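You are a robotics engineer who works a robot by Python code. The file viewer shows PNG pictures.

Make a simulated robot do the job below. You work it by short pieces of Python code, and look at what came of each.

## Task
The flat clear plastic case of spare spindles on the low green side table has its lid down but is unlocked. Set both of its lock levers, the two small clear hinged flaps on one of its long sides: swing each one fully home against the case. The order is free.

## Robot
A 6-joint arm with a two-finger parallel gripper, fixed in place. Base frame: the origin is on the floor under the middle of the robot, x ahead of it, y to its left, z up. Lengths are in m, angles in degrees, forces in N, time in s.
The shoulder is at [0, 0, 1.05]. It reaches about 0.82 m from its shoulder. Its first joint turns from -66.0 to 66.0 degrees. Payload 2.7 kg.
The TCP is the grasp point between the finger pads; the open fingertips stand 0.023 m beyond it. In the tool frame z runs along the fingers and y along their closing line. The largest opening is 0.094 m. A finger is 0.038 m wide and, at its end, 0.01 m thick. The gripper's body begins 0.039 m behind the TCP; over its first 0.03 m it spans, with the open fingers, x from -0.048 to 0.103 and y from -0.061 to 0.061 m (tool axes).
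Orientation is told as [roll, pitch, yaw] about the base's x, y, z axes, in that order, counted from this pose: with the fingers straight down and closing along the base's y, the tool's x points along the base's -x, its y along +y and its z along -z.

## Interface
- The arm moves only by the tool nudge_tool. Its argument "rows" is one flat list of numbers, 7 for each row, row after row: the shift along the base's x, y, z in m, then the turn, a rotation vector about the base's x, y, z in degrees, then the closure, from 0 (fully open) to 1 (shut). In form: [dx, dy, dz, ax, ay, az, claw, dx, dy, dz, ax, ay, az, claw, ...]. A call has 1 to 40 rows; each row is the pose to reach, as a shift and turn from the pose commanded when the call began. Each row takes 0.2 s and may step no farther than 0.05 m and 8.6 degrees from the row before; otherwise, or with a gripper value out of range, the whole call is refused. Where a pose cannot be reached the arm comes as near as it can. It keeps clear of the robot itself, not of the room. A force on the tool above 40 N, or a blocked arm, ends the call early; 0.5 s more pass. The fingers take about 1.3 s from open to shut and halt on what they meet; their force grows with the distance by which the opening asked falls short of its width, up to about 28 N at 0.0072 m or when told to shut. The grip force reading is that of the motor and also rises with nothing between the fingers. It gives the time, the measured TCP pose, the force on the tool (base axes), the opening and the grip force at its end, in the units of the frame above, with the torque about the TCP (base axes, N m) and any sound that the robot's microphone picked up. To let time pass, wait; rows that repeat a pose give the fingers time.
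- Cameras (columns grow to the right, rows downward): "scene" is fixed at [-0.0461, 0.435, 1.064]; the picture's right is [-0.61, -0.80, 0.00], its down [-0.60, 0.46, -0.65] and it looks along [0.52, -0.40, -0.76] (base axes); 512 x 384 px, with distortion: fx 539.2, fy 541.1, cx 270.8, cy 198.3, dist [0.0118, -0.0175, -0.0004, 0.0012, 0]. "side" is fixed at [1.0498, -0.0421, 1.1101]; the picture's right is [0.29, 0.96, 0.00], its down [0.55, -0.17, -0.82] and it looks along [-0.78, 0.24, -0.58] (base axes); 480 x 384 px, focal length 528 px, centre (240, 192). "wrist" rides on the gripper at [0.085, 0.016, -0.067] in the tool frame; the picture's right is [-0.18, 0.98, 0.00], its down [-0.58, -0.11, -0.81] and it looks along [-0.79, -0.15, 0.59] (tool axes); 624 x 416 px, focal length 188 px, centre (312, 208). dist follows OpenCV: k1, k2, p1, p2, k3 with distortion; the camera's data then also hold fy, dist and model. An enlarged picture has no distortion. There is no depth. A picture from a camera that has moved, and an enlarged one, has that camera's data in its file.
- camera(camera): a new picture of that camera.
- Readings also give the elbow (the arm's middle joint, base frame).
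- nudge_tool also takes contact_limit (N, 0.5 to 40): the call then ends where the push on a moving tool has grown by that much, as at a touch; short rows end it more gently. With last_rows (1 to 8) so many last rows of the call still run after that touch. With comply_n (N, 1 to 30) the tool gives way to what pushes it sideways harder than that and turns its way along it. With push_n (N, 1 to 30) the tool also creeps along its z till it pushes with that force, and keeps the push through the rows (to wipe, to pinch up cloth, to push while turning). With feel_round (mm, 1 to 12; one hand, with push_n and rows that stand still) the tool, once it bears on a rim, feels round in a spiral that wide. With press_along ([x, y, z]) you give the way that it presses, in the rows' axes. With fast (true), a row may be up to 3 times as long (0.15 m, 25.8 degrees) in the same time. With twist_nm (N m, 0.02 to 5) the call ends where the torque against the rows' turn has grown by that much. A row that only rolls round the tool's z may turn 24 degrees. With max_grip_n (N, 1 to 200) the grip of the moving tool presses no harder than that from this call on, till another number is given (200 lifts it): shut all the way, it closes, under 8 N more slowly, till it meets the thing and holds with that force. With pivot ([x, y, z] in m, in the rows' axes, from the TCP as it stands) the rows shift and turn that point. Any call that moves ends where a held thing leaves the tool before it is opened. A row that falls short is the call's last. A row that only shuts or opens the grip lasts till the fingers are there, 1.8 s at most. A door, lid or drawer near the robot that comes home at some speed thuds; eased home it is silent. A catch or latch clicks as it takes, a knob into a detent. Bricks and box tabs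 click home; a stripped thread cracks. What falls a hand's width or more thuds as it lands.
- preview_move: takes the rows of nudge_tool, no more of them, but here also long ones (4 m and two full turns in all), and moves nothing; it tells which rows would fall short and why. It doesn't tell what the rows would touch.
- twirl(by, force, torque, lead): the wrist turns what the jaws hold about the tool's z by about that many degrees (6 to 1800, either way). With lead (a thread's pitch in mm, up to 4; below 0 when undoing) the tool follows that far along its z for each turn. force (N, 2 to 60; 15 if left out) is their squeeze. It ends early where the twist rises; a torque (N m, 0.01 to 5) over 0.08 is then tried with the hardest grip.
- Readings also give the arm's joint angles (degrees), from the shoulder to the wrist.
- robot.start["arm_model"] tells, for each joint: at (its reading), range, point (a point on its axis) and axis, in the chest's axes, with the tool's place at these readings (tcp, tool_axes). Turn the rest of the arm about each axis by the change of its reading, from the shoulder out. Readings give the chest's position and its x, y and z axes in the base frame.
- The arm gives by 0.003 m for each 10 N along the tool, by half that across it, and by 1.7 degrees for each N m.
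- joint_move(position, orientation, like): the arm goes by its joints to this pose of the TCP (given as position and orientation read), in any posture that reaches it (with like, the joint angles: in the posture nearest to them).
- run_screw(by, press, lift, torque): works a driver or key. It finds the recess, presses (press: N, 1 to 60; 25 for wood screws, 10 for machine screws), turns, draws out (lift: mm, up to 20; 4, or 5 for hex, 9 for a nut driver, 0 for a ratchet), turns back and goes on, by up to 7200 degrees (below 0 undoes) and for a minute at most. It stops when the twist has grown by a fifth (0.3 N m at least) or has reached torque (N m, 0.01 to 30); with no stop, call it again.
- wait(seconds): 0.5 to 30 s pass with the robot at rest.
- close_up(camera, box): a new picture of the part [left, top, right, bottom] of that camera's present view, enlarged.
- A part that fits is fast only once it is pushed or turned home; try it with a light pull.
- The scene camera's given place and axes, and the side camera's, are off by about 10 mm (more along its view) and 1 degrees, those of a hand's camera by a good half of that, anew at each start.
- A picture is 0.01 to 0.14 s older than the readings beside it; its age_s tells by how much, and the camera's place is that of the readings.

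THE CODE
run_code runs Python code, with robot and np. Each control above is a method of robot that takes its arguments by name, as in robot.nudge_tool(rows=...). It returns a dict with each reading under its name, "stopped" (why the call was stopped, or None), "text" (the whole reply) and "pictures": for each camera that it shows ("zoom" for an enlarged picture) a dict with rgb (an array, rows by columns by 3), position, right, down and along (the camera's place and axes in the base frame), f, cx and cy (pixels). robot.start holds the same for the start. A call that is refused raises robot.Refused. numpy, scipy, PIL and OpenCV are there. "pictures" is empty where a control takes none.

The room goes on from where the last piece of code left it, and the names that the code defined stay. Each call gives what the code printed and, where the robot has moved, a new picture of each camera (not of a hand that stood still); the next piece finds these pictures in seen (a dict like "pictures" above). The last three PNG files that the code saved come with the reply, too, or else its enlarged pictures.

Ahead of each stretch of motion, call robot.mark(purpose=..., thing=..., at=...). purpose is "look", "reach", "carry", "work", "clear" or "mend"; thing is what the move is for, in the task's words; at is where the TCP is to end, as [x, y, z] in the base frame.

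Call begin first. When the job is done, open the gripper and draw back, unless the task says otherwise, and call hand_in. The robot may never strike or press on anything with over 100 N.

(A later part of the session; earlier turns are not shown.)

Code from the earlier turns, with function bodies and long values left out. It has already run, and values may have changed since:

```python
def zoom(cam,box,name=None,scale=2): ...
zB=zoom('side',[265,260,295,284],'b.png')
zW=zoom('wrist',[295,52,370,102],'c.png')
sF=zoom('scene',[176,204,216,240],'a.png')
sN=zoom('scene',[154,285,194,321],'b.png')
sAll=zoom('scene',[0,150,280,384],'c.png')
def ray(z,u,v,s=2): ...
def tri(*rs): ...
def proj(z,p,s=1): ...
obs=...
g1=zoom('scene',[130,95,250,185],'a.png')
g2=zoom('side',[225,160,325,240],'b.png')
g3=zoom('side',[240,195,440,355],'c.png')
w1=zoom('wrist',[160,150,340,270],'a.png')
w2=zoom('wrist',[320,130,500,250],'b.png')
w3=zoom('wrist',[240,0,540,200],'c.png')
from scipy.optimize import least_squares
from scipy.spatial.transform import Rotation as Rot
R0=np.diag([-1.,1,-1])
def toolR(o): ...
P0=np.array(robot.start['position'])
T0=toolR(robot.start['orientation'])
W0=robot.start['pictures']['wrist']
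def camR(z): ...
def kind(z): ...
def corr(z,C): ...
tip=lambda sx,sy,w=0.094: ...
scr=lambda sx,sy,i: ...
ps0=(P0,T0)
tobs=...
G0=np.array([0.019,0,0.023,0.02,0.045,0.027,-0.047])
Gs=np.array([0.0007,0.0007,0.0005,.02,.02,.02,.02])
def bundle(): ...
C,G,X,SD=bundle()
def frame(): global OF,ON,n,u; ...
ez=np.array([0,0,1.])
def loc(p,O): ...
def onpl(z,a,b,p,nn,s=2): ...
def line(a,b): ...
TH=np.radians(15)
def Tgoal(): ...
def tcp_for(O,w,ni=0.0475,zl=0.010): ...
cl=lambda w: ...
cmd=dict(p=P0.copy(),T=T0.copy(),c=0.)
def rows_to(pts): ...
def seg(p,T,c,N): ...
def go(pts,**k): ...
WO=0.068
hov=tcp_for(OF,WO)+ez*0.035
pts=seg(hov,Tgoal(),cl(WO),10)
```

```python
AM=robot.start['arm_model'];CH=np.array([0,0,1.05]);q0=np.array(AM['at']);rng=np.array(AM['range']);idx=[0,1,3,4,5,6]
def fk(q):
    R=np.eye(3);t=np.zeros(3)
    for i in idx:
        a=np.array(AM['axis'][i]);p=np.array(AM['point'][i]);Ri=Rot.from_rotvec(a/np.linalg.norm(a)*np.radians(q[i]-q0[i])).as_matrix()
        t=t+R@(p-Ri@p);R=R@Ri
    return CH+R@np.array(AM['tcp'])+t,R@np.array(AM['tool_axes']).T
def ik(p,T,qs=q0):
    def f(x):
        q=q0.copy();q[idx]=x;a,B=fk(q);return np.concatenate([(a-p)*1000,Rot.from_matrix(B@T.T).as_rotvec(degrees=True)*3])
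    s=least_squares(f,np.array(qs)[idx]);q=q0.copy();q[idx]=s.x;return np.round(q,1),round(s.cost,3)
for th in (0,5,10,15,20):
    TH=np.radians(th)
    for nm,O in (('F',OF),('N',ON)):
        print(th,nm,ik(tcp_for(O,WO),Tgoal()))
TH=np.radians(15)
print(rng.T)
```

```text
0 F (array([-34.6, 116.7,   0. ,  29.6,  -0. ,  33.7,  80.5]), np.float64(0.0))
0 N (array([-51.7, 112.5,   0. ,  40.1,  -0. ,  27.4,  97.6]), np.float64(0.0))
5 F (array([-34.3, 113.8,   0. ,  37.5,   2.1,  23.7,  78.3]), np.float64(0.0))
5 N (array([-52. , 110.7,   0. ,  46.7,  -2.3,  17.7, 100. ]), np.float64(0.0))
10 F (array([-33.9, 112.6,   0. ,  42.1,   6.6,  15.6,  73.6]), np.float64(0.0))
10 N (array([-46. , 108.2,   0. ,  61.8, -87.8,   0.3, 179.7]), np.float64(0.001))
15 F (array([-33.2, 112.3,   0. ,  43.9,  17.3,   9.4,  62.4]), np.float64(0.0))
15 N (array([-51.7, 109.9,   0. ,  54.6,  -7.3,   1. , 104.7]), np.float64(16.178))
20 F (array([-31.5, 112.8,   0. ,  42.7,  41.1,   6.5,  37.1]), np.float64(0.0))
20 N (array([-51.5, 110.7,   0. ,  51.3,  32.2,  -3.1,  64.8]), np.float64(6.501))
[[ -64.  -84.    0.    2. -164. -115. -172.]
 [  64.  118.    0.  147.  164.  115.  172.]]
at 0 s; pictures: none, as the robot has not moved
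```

```python
def path_q(way,N=15):
    q=q0;p,T=P0,T0;out=[]
    for p2,T2 in way:
        rv=Rot.from_matrix(T2@T.T).as_rotvec();mx=0;mc=0;m5=99
        for i in range(1,N+1):
            q2,c=ik(p+(p2-p)*i/N,Rot.from_rotvec(rv*i/N).as_matrix()@T,q);mx=max(mx,np.abs(q2-q).max());mc=max(mc,c);q=q2;m5=min(m5,abs(q[5]))
        out.append((q,round(mx,1),mc,m5));p,T=p2,T2
    return out
for th in (6,7,8,9,25,30,35):
    TH=np.radians(th);wf=min(0.013/np.sin(TH),0.078);ni=wf*np.cos(TH)-0.001;T=Tgoal()
    way=[(tcp_for(OF,wf+.016,ni)+ez*.035,T),(tcp_for(OF,wf+.016,ni),T),(tcp_for(OF,wf+.016,ni)+ez*.015,T),(tcp_for(ON,wf+.016,ni)+ez*.015,T),(tcp_for(ON,wf+.016,ni),T),(tcp_for(ON,wf,ni),T)]
    print(th,wf)
    for o in path_q(way): print('  ',*o)
TH=np.radians(15)
```

```text
6 0.078
   [-34.5 106.8   0.   45.4   2.7  21.9  78. ] 3.6 0 18.5
   [-34.5 118.    0.   28.    2.1  28.1  78.6] 1.6 0 22.2
   [-34.5 112.5   0.   36.9   2.4  24.7  78.3] 0.7 0 24.7
   [-51.8 109.2   0.   46.3  -2.5  18.6 100. ] 1.6 0 18.6
   [-51.8 113.5   0.   39.8  -2.3  20.8  99.8] 0.5 0 18.7
   [-51.7 114.9   0.   35.7  -2.   23.4  99.3] 0.3 0 21.0
7 0.078
   [-34.5 106.6   0.   46.3   3.4  20.2  77.3] 3.7 0 18.4
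   [-34.5 117.4   0.   29.6   2.7  26.1  78. ] 1.6 0 20.5
   [-34.5 112.1   0.   38.1   3.   22.9  77.7] 0.7 0 22.9
   [-51.9 109.    0.   47.4  -3.3  16.7 100.8] 1.7 0 16.7
   [-51.9 113.2   0.   41.1  -2.9  18.8 100.5] 0.5 0 16.8
   [-51.7 114.5   0.   37.3  -2.6  21.3  99.9] 0.3 0 19.0
8 0.078
   [-34.4 106.4   0.   47.1   4.2  18.6  76.4] 3.8 0 17.7
   [-34.4 116.9   0.   31.1   3.3  24.1  77.4] 1.4 0 18.9
   [-34.4 111.8   0.   39.1   3.7  21.2  76.9] 0.6 0 21.2
   [-51.9 108.8   0.   48.6  -4.3  14.7 101.8] 1.9 0 14.7
   [-51.9 112.9   0.   42.3  -3.7  16.9 101.3] 0.5 0 14.9
   [-51.8 114.1   0.   38.8  -3.2  19.3 100.6] 0.3 0 17.0
9 0.078
   [-34.3 106.3   0.   47.9   5.2  17.1  75.3] 3.8 0 16.8
   [-34.3 116.5   0.   32.4   4.   22.3  76.6] 1.3 0 17.3
   [-34.3 111.6   0.   40.1   4.6  19.5  76. ] 0.6 0 19.5
   [-52.  108.6   0.   49.7  -5.5  12.8 103.2] 2.1 0 12.8
   [-52.  112.7   0.   43.6  -4.8  14.9 102.4] 0.5 0 12.9
   [-51.8 113.7   0.   40.2  -4.1  17.2 101.5] 0.3 0 15.0
25 0.03076062058098248
   [-21.8 103.9   0.   58.  119.3  10.6 -50.2] 13.7 0 7.7
   [-24.2 111.6   0.   46.   99.    8.4 -27.3] 2.0 0 8.4
   [-22.9 108.2   0.   51.4 109.3   9.3 -38.9] 0.9 0 8.4
   [-38.6 106.8   0.   64.7 171.8  16.5 -87.1] 6.7 0 9.6
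   [-38.6 110.    0.   60.  171.   15.1 -86.4] 0.4 0 15.1
   [-38.7 109.7   0.   59.1 170.4  13.8 -85.6] 0.1 0 13.8
30 0.026000000000000002
   [-18.8 104.8   0.   61.8 138.3  18.7 -72. ] 14.5 0 8.7
   [-19.6 112.4   0.   50.  129.8  15.6 -62.4] 0.9 0 15.6
   [-19.2 109.    0.   55.5 134.3  17.1 -67.5] 0.4 0 15.7
   [-38.3 107.8   0.   66.7 173.   24.5 -88.7] 3.9 0 17.7
   [-38.3 111.    0.   62.  172.6  23.1 -88.2] 0.4 0 23.1
   [-38.4 110.4   0.   61.6 172.4  22.1 -87.9] 0.1 0 22.1
35 0.022664808343074275
   [-17.3 106.1   0.   63.5 143.9  26.1 -79.3] 15.6 0 9.3
   [-17.7 113.8   0.   51.9 139.1  22.9 -73.6] 0.9 0 22.9
   [-17.5 110.4   0.   57.2 141.6  24.4 -76.5] 0.4 0 23.0
   [-38.  109.3   0.   67.5 173.3  31.8 -89.4] 2.8 0 25.1
   [-38.  112.5   0.   62.8 173.1  30.4 -89. ] 0.4 0 30.4
   [-38.1 111.8   0.   62.7 173.   29.5 -88.8] 0.1 0 29.5
at 0 s; pictures: none, as the robot has not moved
```

```python
WO=0.094;NI=0.075
for th in (9,10,11,12):
    TH=np.radians(th);T=Tgoal()
    way=[(tcp_for(OF,WO,NI)+ez*.035,T),(tcp_for(OF,WO,NI)-ez*.003,T),(tcp_for(OF,0.072,NI)-ez*.003,T),(tcp_for(OF,WO,NI)+ez*.02,T),(tcp_for(ON,WO,NI)+ez*.02,T),(tcp_for(ON,WO,NI)-ez*.003,T),(tcp_for(ON,0.072,NI)-ez*.003,T),(tcp_for(ON,WO,NI)+ez*.04,T)]
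    print(th,robot.preview_move(rows=rows_to([(p,T,0) for p,T in way]))['text'])
    for o in path_q(way): print('  ',*o)
```

```text
9 would fall short: row 3 (row 3: joint 2 at its end (1 is at the shoulder); short by 0.007 m and 0.0 degrees; another posture of the arm reaches the last pose)
   [-34.3 106.1   0.   48.2   5.3  16.8  75.2] 3.8 0 16.6
   [-34.3 117.4   0.   31.2   4.   22.6  76.6] 1.5 0 17.1
   [-34.5 120.3   0.   23.8   3.3  27.   77.6] 0.7 0 22.9
   [-34.3 110.    0.   42.7   4.8  18.5  75.7] 2.0 0 18.5
   [-52.  107.3   0.   52.   -6.   11.9 103.6] 2.1 0 11.9
   [-52.  113.4   0.   42.7  -4.7  15.1 102.3] 0.7 0 12.1
   [-51.8 114.9   0.   37.8  -3.8  18.3 101.2] 0.4 0 15.3
   [-52.  102.6   0.   58.5  -7.1  10.  104.7] 1.9 0 10.0
10 would fall short: row 3 (row 3: joint 2 at its end (1 is at the shoulder); short by 0.005 m and 0.0 degrees; another posture of the arm reaches the last pose)
   [-34.2 106.1   0.   48.8   6.5  15.4  74. ] 3.9 0 15.4
   [-34.2 117.1   0.   32.2   4.8  20.9  75.8] 1.5 0 15.6
   [-34.5 119.6   0.   25.7   4.   24.9  76.9] 0.5 0 21.1
   [-34.2 109.9   0.   43.3   5.8  17.   74.6] 1.7 0 17.0
   [-52.  107.1   0.   53.1  -7.9  10.  105.6] 2.5 0 10.0
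   [-52.  113.2   0.   43.8  -6.   13.1 103.7] 0.7 0 10.1
   [-51.9 114.6   0.   39.2  -4.8  16.3 102.2] 0.4 0 13.3
   [-52.  102.5   0.   59.7  -9.9   8.  107.5] 1.7 0 8.0
11 every row is in reach
   [-34.1 106.    0.   49.3   7.9  14.   72.6] 4.1 0 14.0
   [-34.1 116.9   0.   33.1   5.7  19.3  74.8] 1.4 0 14.2
   [-34.4 119.    0.   27.3   4.7  22.9  76.1] 0.5 0 19.5
   [-34.1 109.8   0.   43.9   7.1  15.6  73.4] 1.5 0 15.6
   [-52.  107.    0.   54.3 -11.    7.9 108.7] 3.0 0 7.9
   [-52.1 113.1   0.   45.   -7.8  11.2 105.5] 0.7 0 8.1
   [-51.9 114.3   0.   40.5  -6.   14.3 103.4] 0.3 0 11.4
   [-51.9 102.4   0.   61.3 -15.5   5.5 113.1] 1.7 0 5.5
12 every row is in reach
   [-34.  106.    0.   49.6   9.5  12.7  70.8] 4.0 0 12.7
   [-34.1 116.7   0.   33.9   6.8  17.7  73.6] 1.4 0 12.9
   [-34.3 118.6   0.   28.6   5.6  21.1  75.1] 0.4 0 17.9
   [-34.  109.8   0.   44.4   8.5  14.2  71.9] 1.4 0 14.2
   [-51.9 106.9   0.   56.2 -17.7   5.3 115.2] 4.8 0 5.3
   [-52.1 112.9   0.   46.2 -10.5   9.1 108.1] 0.8 0 5.6
   [-51.9 114.1   0.   41.8  -7.6  12.3 105.1] 0.3 0 9.3
   [-51.5 102.3   0.   63.3 -24.8   3.  122. ] 4.5 0.518 3.0
at 0 s; pictures: scene, wrist, side
```

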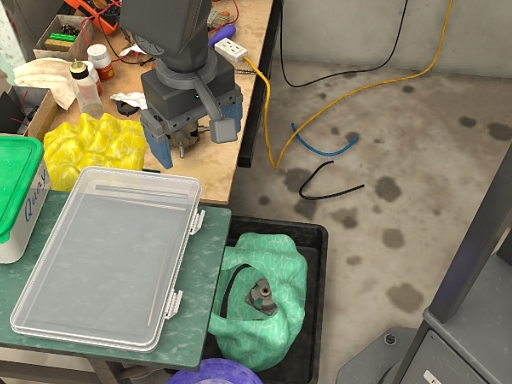

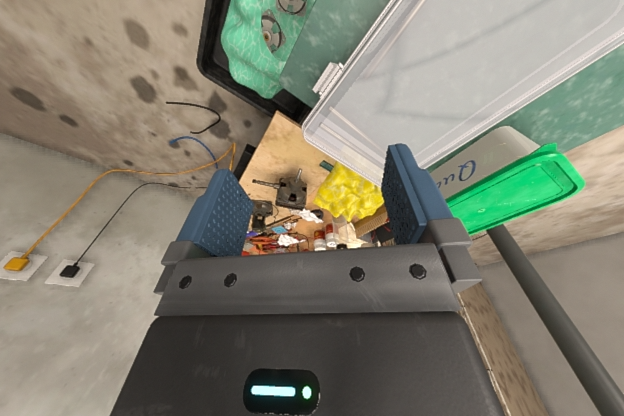

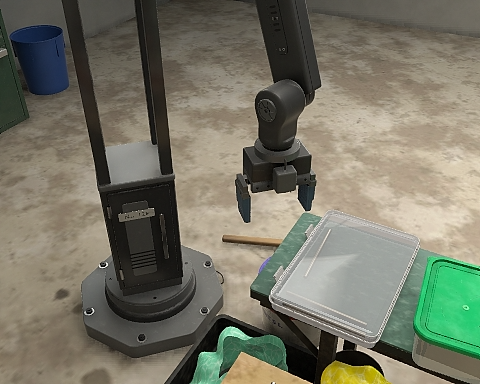

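```python
TH=np.radians(15);WO=0.068;NI=0.0475
hov=tcp_for(OF,WO,NI)+ez*0.03
robot.mark(purpose='reach',thing='far lock lever of the clear case',at=[float(x) for x in tcp_for(OF,WO,NI)])
r=go(seg(hov,Tgoal(),cl(WO),10))
def around(cam,p,hw,name):
    z=robot.camera(camera=cam)['pictures'][cam];c=proj(corr(z,C),p);H,W=z['rgb'].shape[:2];hh=hw*H/W
    return zoom(cam,[int(round(x)) for x in (max(0,c[0]-hw),max(0,c[1]-hh),min(W,c[0]+hw),min(H,c[1]+hh))],name)
ps1=(np.array(r['position']),toolR(r['orientation']));wd1=r['width']
mid=OF+n*0.015+ez*0.015
h1=around('wrist',mid,90,'a.png');h2=around('scene',mid,48,'b.png');h3=around('side',mid,40,'c.png')
```

```text
t: 2.5
position: [0.4141, 0.2272, 0.4795]
orientation: [15.0, 0.0, -45.8]
force: [0.4, -0.2, -0.5]
moment: [0.03, 0.02, 0.0]
width: 0.0684
gripper_force: 0.0
joint angles: [-33.1, 105.0, 0.0, 53.7, 23.4, 7.2, 56.1]
elbow: [0.2531, 0.1643, 0.9428]
joints allow a turn about the tool's z of: [120.0, -230.0]
chest position: [-0.0002, -0.0005, 1.0509]
chest axes: [[1.0, 0.0, 0.0], [0.0, 1.0, 0.0], [0.0, 0.0, 1.0]]
at 3 s; pictures: scene, wrist, side, a.png, b.png, c.png
```

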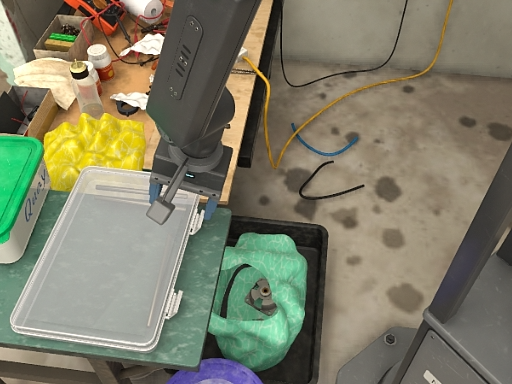

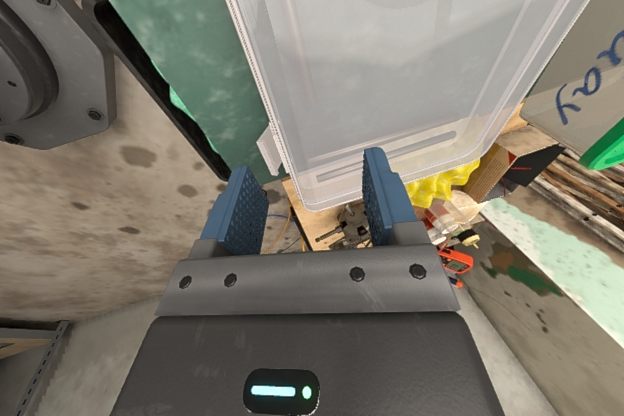

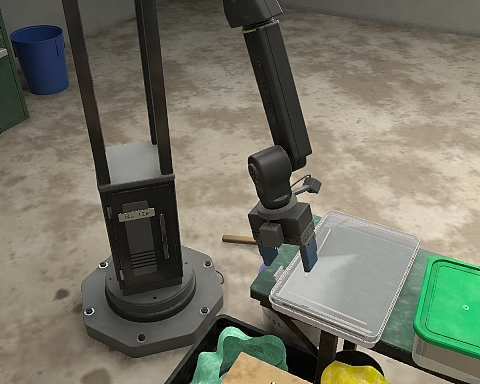

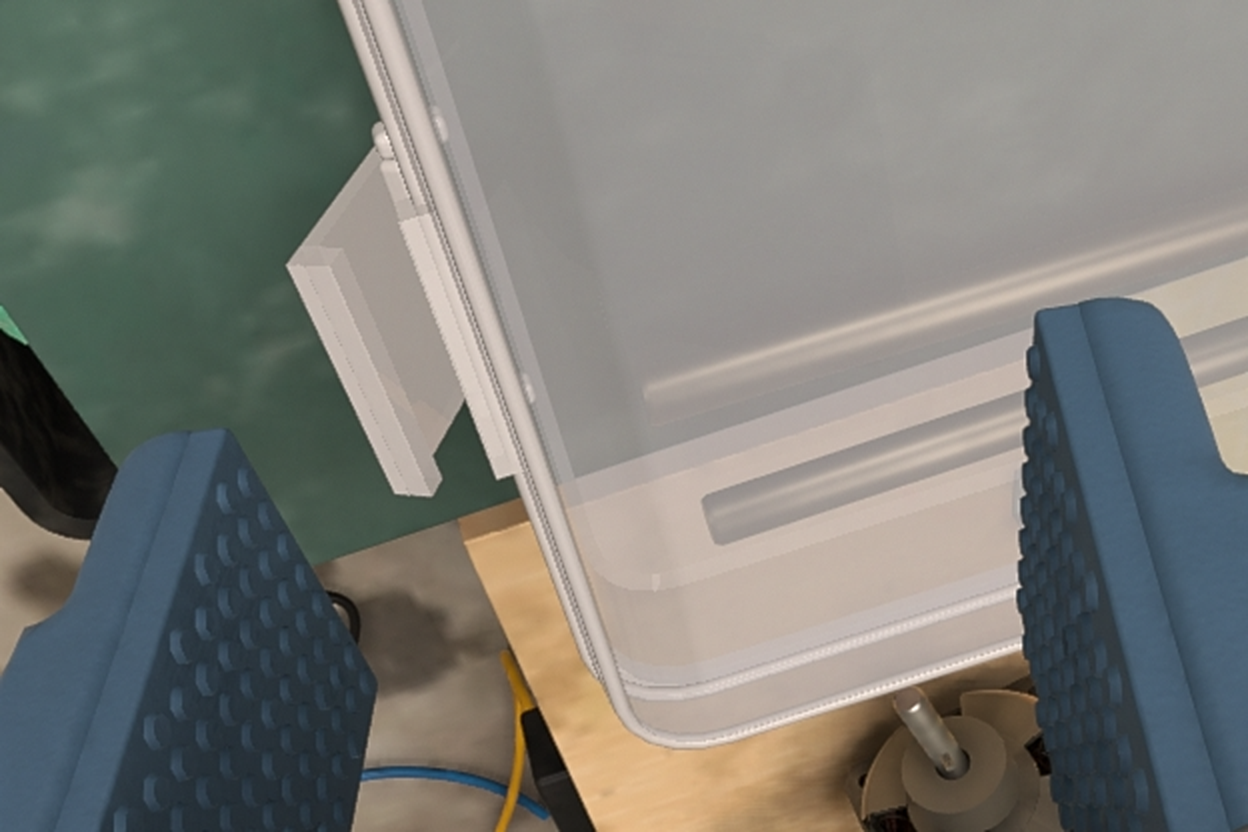

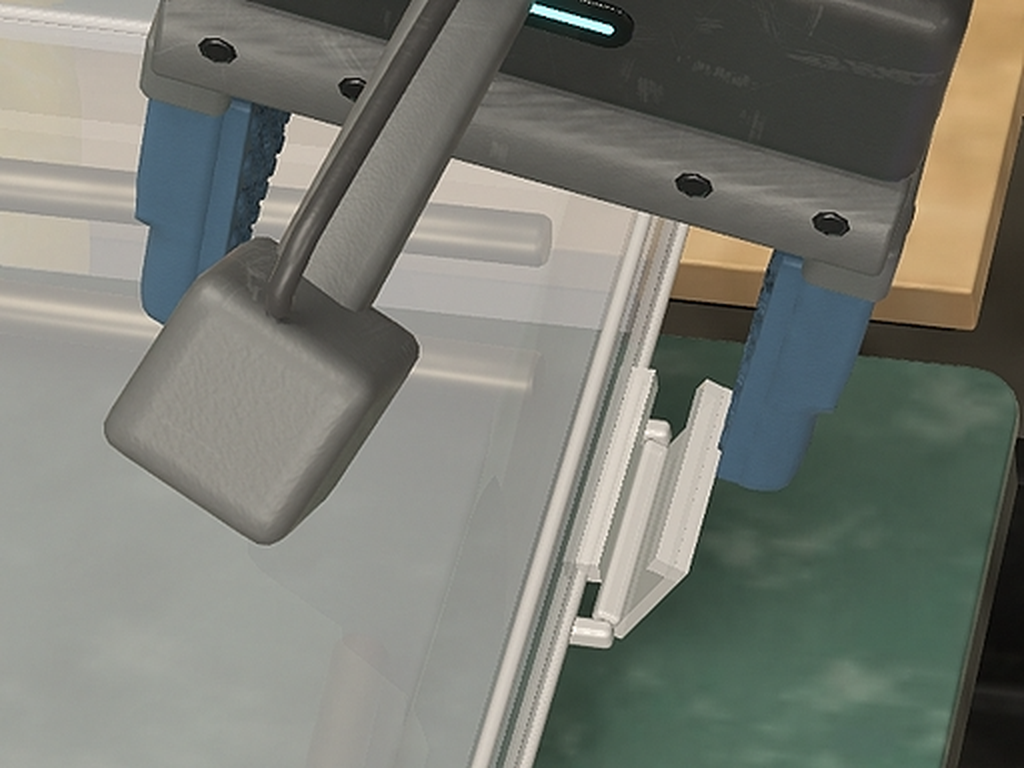

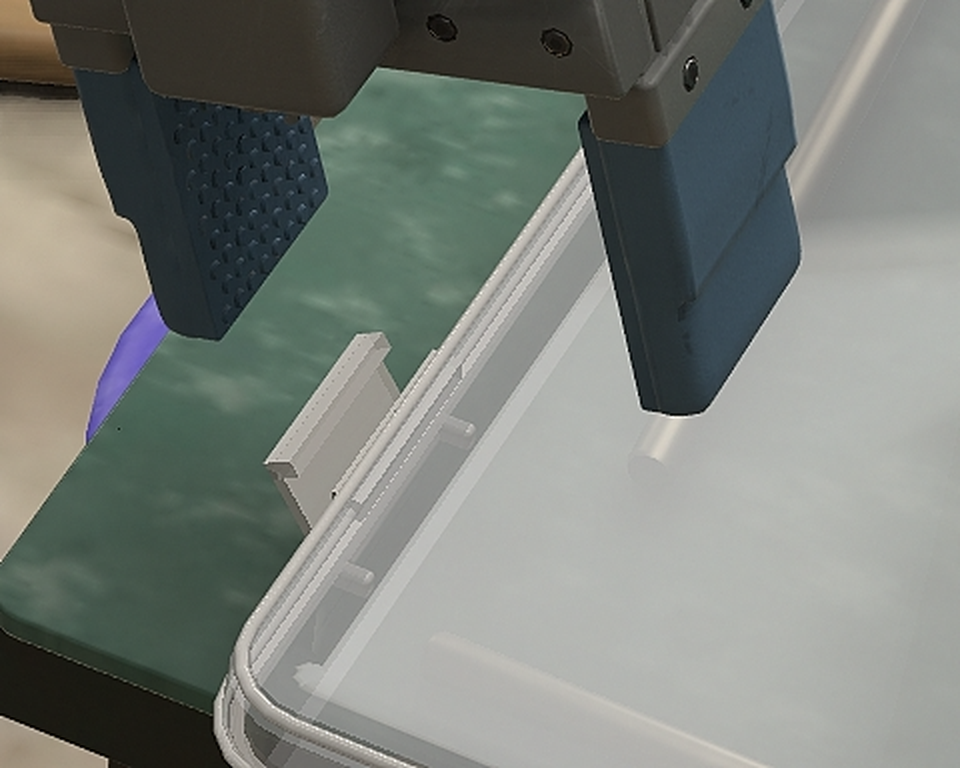

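```python
for k,px in dict(F_out_near=(287,265),F_out_far=(394,493),F_in_near=(329,265),F_in_far=(431,496),F_lip_near=(399,222),F_lip_far=(497,478),shaft=(908,699)).items():
    print(k,proj(corr(h1,C),X[k],2),px);obs[k].append((h1,*px))
tobs+=[(ps1,tip(1,-1,wd1),h1,229,429),(ps1,tip(-1,-1,wd1),h1,378,686),(ps1,tip(1,1,wd1),h1,1036,311),
(ps1,tip(1,-1,wd1),h2,718,478),(ps1,scr(1,1,0),h2,217,49),(ps1,scr(1,-1,1),h2,693,184),(ps1,scr(1,-1,0),h2,831,223),
(ps1,tip(-1,-1,wd1),h3,220,340),(ps1,tip(1,-1,wd1),h3,328,191),(ps1,tip(-1,1,wd1),h3,641,409),(ps1,scr(-1,1,1),h3,441,27),(ps1,scr(-1,1,0),h3,556,42)]
C,G,X,SD=bundle();oldF=OF.copy();frame()
print(C,G,u,OF,ON,loc(OF,oldF),SD['F_lip_far'])
print('lid top bead',line((sF,345,380),(zB,615,380)),line((h1,490,340),(zB,615,380)))
for sy in (-1,1): print(loc(ps1[0]+ps1[1]@np.array([0,sy*wd1/2,0.023]),OF))
```

```text
F_out_near [294.1168 276.4205] (287, 265)
F_out_far [403.9595 502.0043] (394, 493)
F_in_near [336.6608 276.4513] (329, 265)
F_in_far [440.7924 505.5635] (431, 496)
F_lip_near [406.7217 232.9153] (399, 222)
F_lip_far [506.7108 487.6153] (497, 478)
shaft [919.1578 692.6863] (908, 699)
cost 38.74061295334482 171 max 2.5224316921267933
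[[ 0.0008 -0.006  -0.0084 -0.0303  0.0121  0.0058]
 [-0.0038  0.0016 -0.0037 -0.0118 -0.0083  0.0005]
 [ 0.0021 -0.0029 -0.0016  0.0018 -0.0006 -0.0066]] [ 0.0183  0.0009  0.0226  0.0266  0.0394  0.0217 -0.0486] [ 0.6939 -0.7201  0.    ] [0.4069 0.2212 0.4246] [0.3099 0.3219 0.4247] [-1.7 -0.2 -0.9] [0.0002 0.0002 0.0005]
lid top bead [ 0.   5.  10.4] [-0.   5.  10.3]
[  0.8 -17.8  23.8]
[ 0.5 48.3 41.5]
at 3 s; pictures: none, as the robot has not moved
```

```python
T=Tgoal();base=tcp_for(OF,WO,NI)
robot.mark(purpose='reach',thing='far lock lever of the clear case',at=[float(x) for x in base])
hs=[26,21,16,11,7,4.5,3,2,1,0,-0.8,-1.6,-2.4]
r=go([(base+ez*h/1000,T,cl(WO)) for h in hs],contact_limit=5)
def tips(r,O):
    P=np.array(r['position']);Tt=toolR(r['orientation'])
    print('tips',[loc(P+Tt@np.array([0,sy*r['width']/2,0.023]),O) for sy in (-1,1)])
tips(r,OF)
def look(O):
    m=O+n*0.005
    return around('wrist',m,70,'a.png'),around('scene',m,32,'b.png'),around('side',m,28,'c.png')
k1=look(OF)
```

```text
t: 5.5
position: [0.414, 0.2286, 0.4481]
orientation: [15.1, 0.1, -46.4]
force: [-2.0, -0.6, 3.5]
moment: [0.12, -0.1, -0.02]
width: 0.0686
gripper_force: 0.1
joint angles: [-33.6, 112.7, 0.0, 43.5, 16.4, 9.2, 64.1]
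elbow: [0.2338, 0.1595, 0.9008]
joints allow a turn about the tool's z of: [110.0, -240.0]
chest position: [-0.0003, -0.0005, 1.0509]
chest axes: [[1.0, 0.0, 0.0001], [0.0, 1.0, 0.0], [-0.0001, 0.0, 1.0]]
tips [array([ -0.6, -16.9,  -7.7]), array([-0.2, 49.3, 10.2])]
at 6 s; pictures: scene, wrist, side, a.png, b.png, c.png
```

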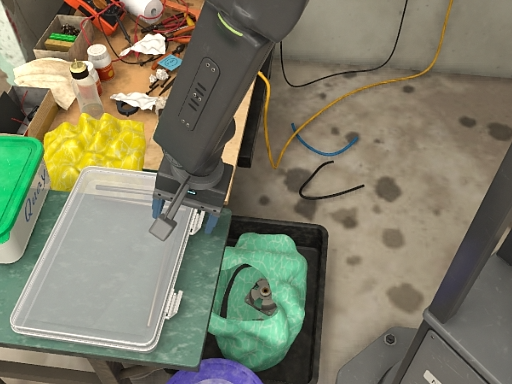

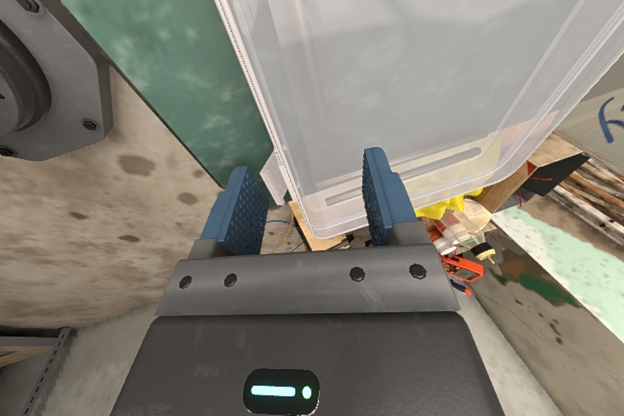

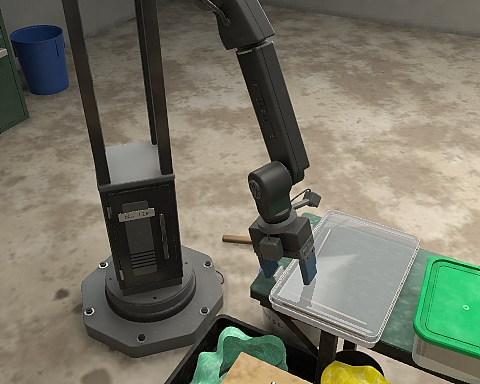

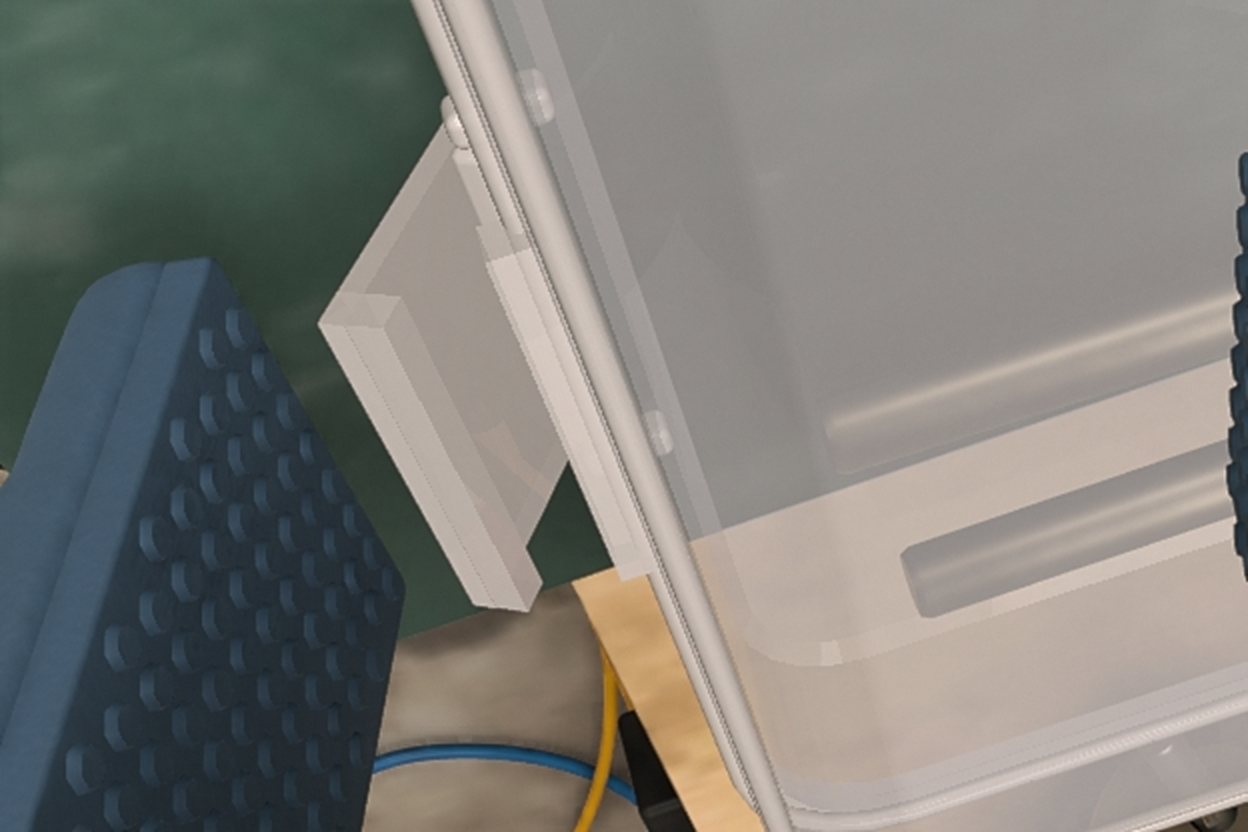

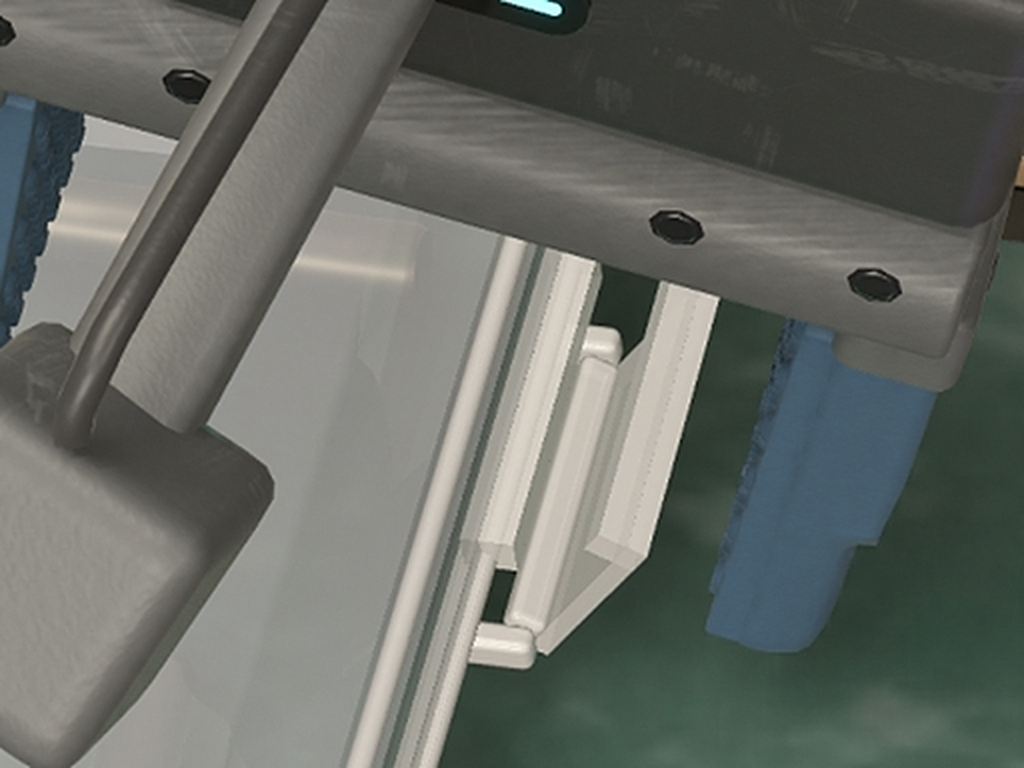

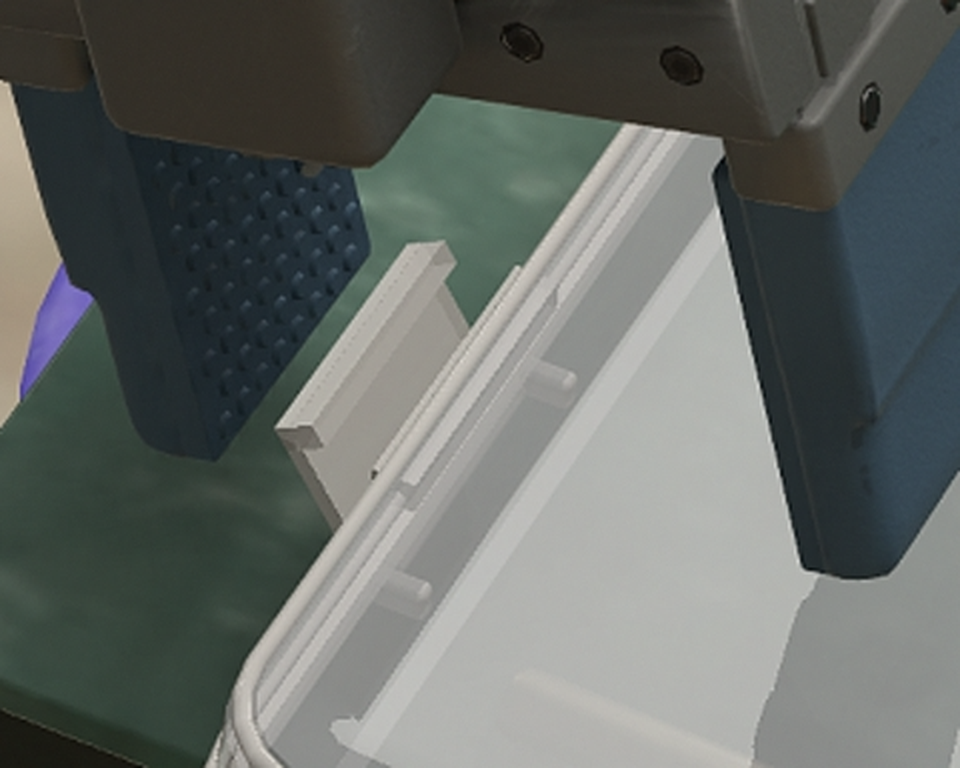

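```python
ws=[WO-0.0032*i for i in range(1,7)]
pts=[(tcp_for(OF,w,NI)-ez*0.0036,T,cl(w)) for w in ws]
robot.mark(purpose='work',thing='far lock lever of the clear case',at=[float(x) for x in pts[-1][0]])
r=go(pts+[pts[-1]]*2)
tips(r,OF);k2=look(OF)
```

```text
t: 7.5
position: [0.4197, 0.2337, 0.45]
orientation: [15.4, -0.1, -46.3]
force: [-2.8, -2.0, 7.9]
mean force: [-3.0, -2.79, 7.76]
moment: [0.15, -0.08, 0.06]
width: 0.0513
gripper_force: 6.8
joint angles: [-33.9, 113.4, 0.0, 41.2, 13.8, 10.5, 67.0]
elbow: [0.233, 0.1569, 0.8989]
joints allow a turn about the tool's z of: [100.0, -240.0]
chest position: [-0.0003, -0.0006, 1.0509]
chest axes: [[1.0, 0.0, 0.0001], [0.0, 1.0, 0.0001], [-0.0001, -0.0001, 1.0]]
heard: click
tips [array([-0.2, -0.8, -3.6]), array([ 0. , 48.7, 10. ])]
at 8 s; pictures: scene, wrist, side, a.png, b.png, c.png
```

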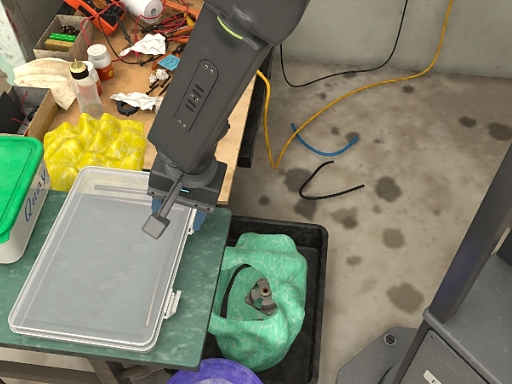

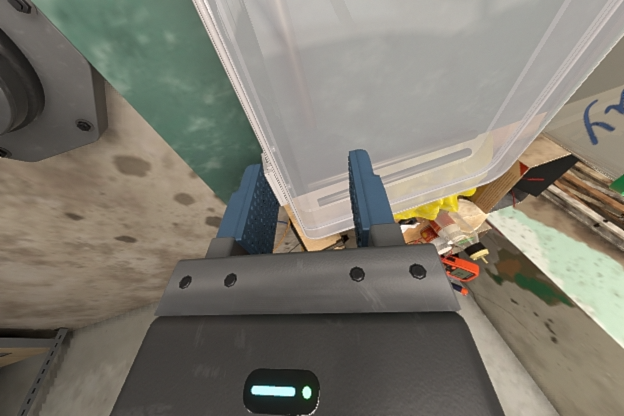

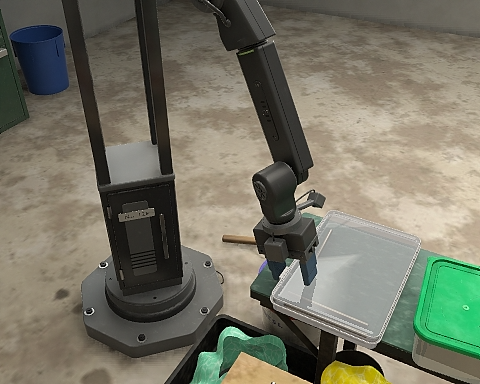

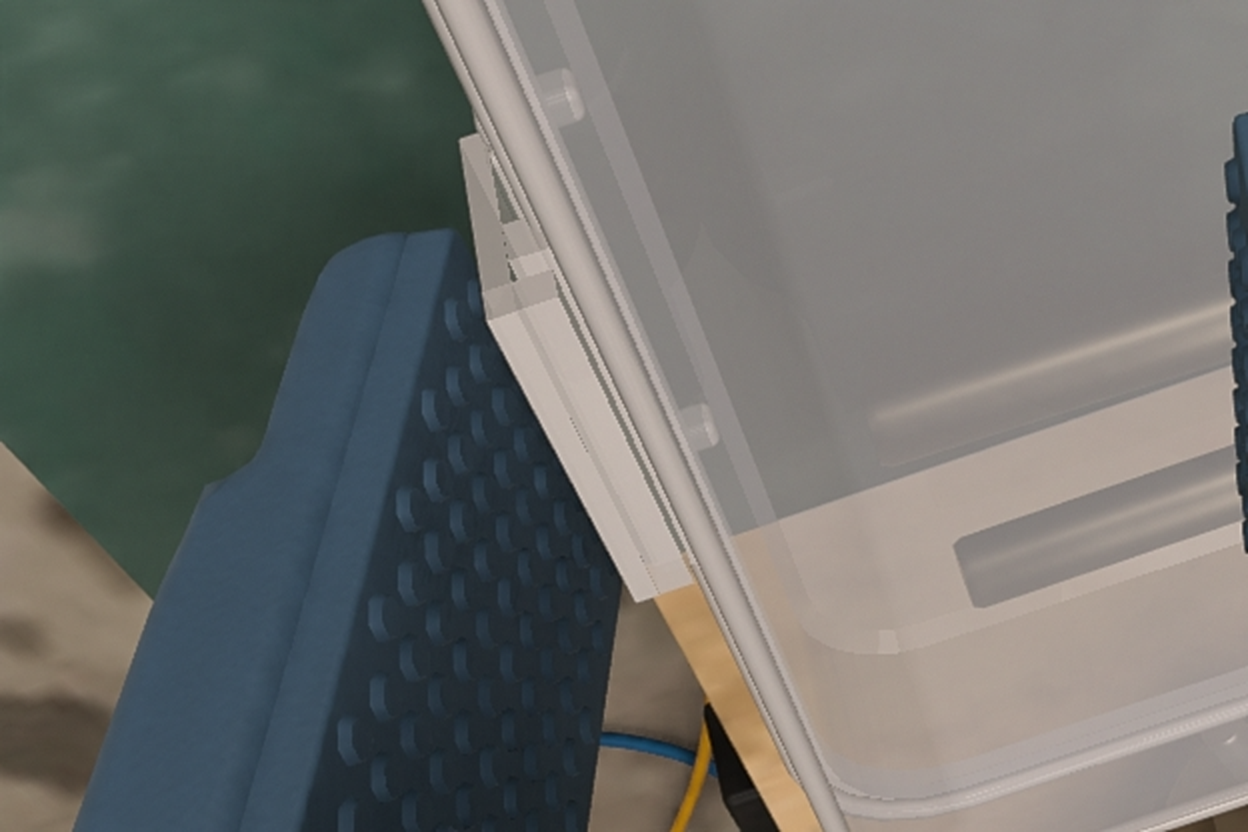

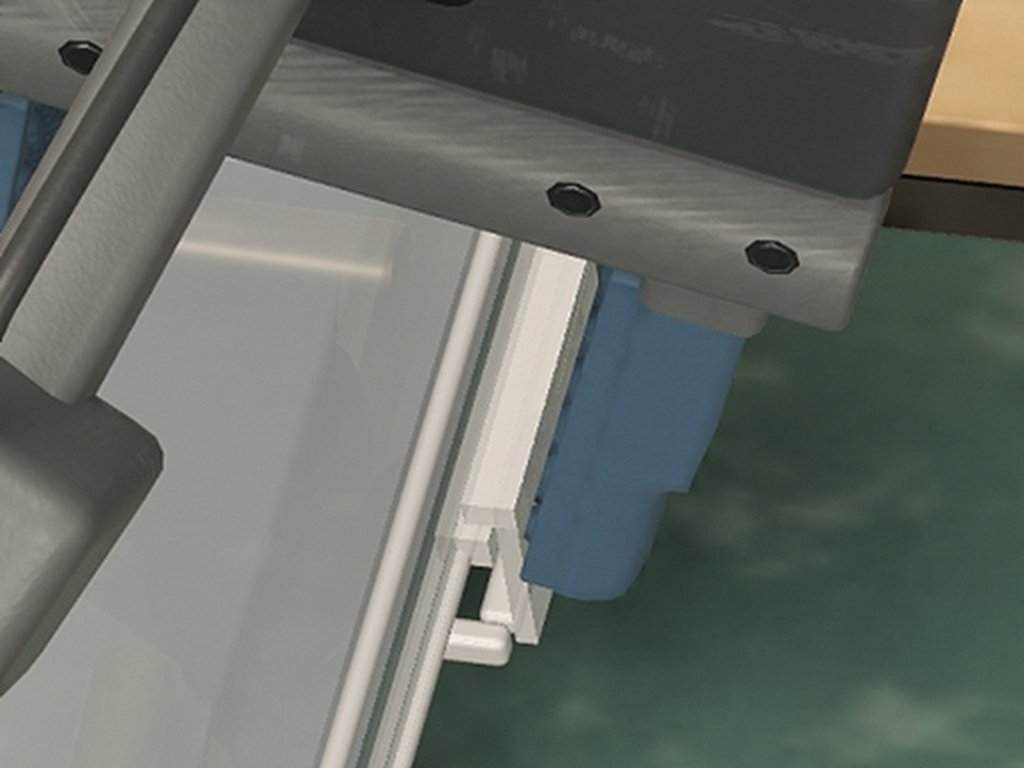

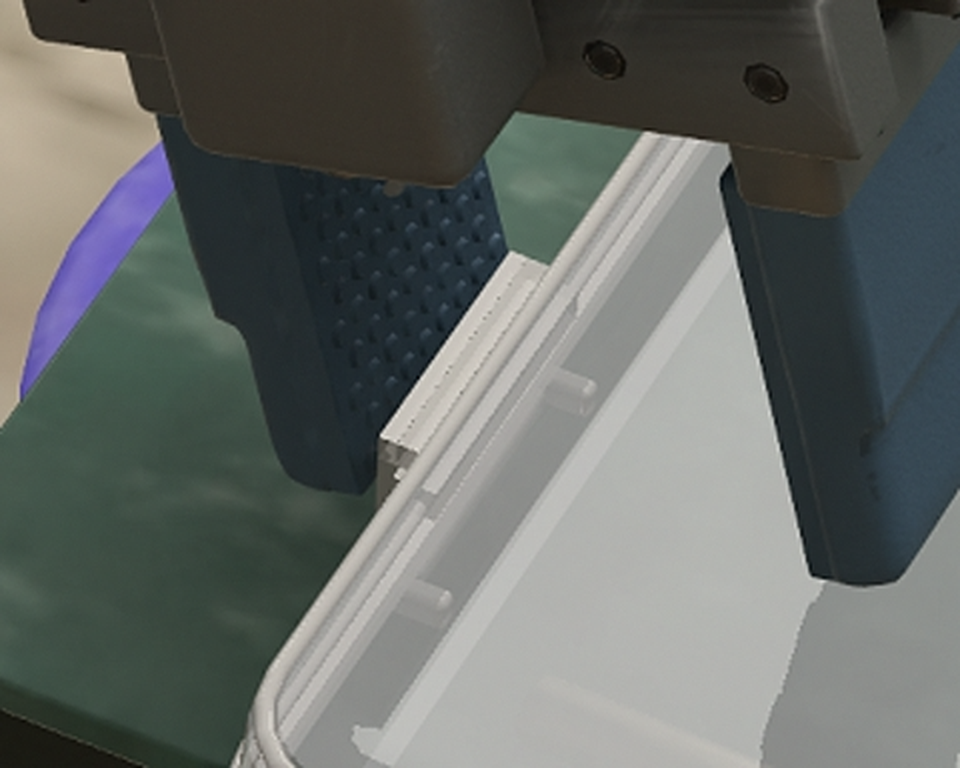

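```python
sN2=zoom('scene',[154,285,194,321],'a.png')
zA2=zoom('side',[295,218,325,242],'b.png')
for nm,px in dict(outtop=(514,510),outbot=(538,643),lipbot=(490,566)).items():
    print(nm,loc(onpl(k2[1],*px,X['F_out_near'],u),OF))
```

```text
outtop [-16.   -0.1   3.5]
outbot [-16.   -0.1 -17.8]
lipbot [-16.    3.2  -6. ]
at 8 s; pictures: a.png, b.png
```

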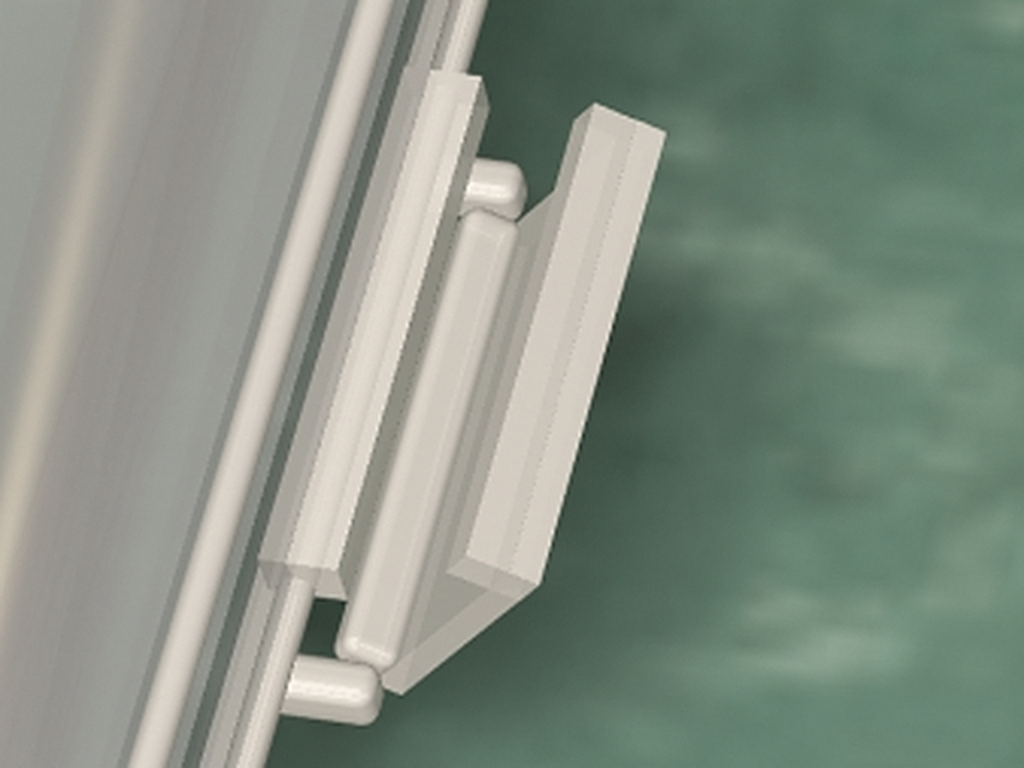

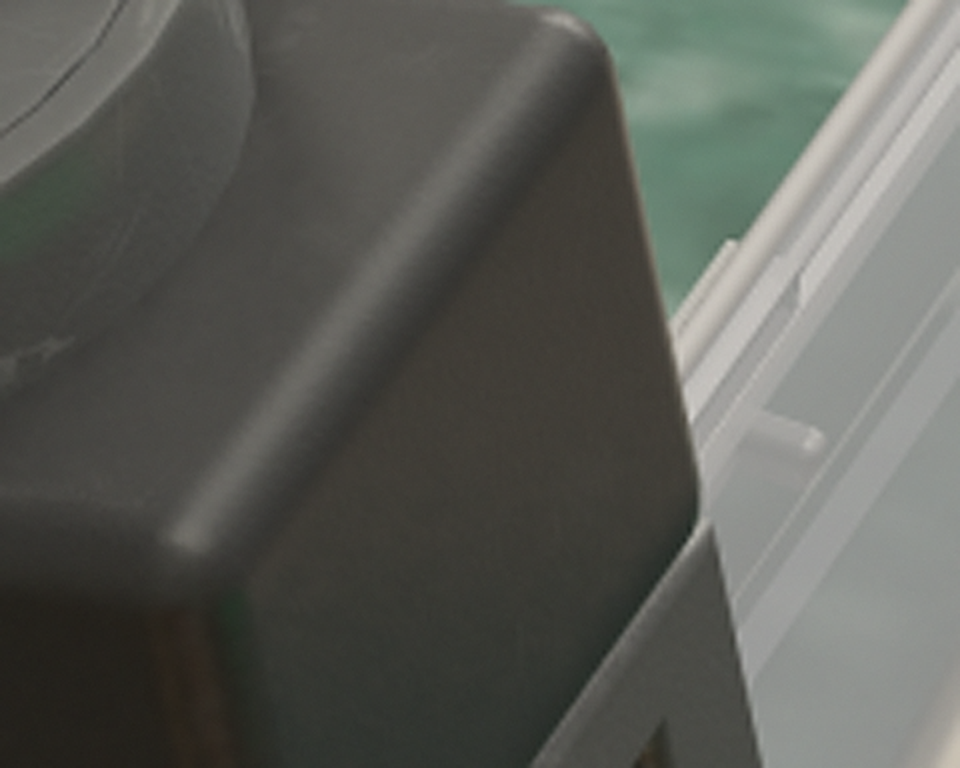

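```python
ON2=(onpl(sN2,481,76,ON,ez)+onpl(sN2,337,570,ON,ez))/2
print('shift',loc(ON2,ON))
T15=Tgoal();pA=cmd['p'].copy()
TH=np.radians(10.5);T=Tgoal();WO=0.094;NI=0.0735
base=tcp_for(ON2,WO,NI)
up=[(pA+ez*0.004-n*0.001,T15,cl(0.054)),(pA+ez*0.010-n*0.001,T15,cl(0.062))]
pB=up[-1][0];pC=base+ez*0.009;rv=Rot.from_matrix(T@T15.T).as_rotvec();N=8;tr=[]
for i in range(1,N+1):
    t=i/N;s=t*t*(3-2*t)
    tr.append((pB+(pC-pB)*s+ez*0.008*np.sin(np.pi*t),Rot.from_rotvec(rv*min(1,s*1.3)).as_matrix()@T15,cl(min(WO,0.062+0.008*i))))
pv=robot.preview_move(rows=rows_to(up+tr+[(base-ez*.004,T,0),(tcp_for(ON2,0.072,NI)-ez*.004,T,0)]))['text'];print(pv)
assert 'every row' in pv
robot.mark(purpose='reach',thing='near lock lever of the clear case',at=[float(x) for x in base])
r=go(up+tr);tips(r,ON2)
if not r['stopped']:
    r=go([(base+ez*h/1000,T,0.) for h in [5.5,3,1.5,0.3,-0.7,-1.6,-2.4]],contact_limit=5);tips(r,ON2)
k3=look(ON2)
```

```text
shift [0.  2.4 0. ]
every row is in reach
t: 10.0
position: [0.3305, 0.3414, 0.4571]
orientation: [10.6, -0.1, -46.3]
force: [-0.1, -0.2, 0.8]
moment: [0.0, 0.03, -0.02]
width: 0.0937
gripper_force: 0.1
joint angles: [-52.5, 110.3, 0.0, 48.7, -9.4, 10.7, 107.9]
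elbow: [0.1762, 0.2288, 0.9133]
joints allow a turn about the tool's z of: [70.0, -280.0]
chest position: [-0.0002, -0.0005, 1.0509]
chest axes: [[1.0, 0.0, 0.0], [0.0, 1.0, 0.0], [0.0, 0.0, 1.0]]
tips [array([  0.1, -15.8,   1.2]), array([ 0.5, 76.3, 18.4])]
t: 11.6
position: [0.3282, 0.3406, 0.4485]
orientation: [10.8, -0.1, -46.3]
force: [-2.0, -2.4, 3.8]
moment: [0.12, -0.08, 0.02]
width: 0.0935
gripper_force: 0.1
joint angles: [-52.5, 112.9, 0.0, 44.8, -8.4, 11.8, 106.9]
elbow: [0.173, 0.2245, 0.8994]
joints allow a turn about the tool's z of: [70.0, -280.0]
chest position: [-0.0002, -0.0005, 1.0509]
chest axes: [[1.0, 0.0, 0.0], [0.0, 1.0, 0.0], [0.0, 0.0, 1.0]]
tips [array([ -0.9, -17.8,  -7.6]), array([-0.5, 74. , 10. ])]
at 12 s; pictures: scene, wrist, side, a.png, b.png, c.png
```

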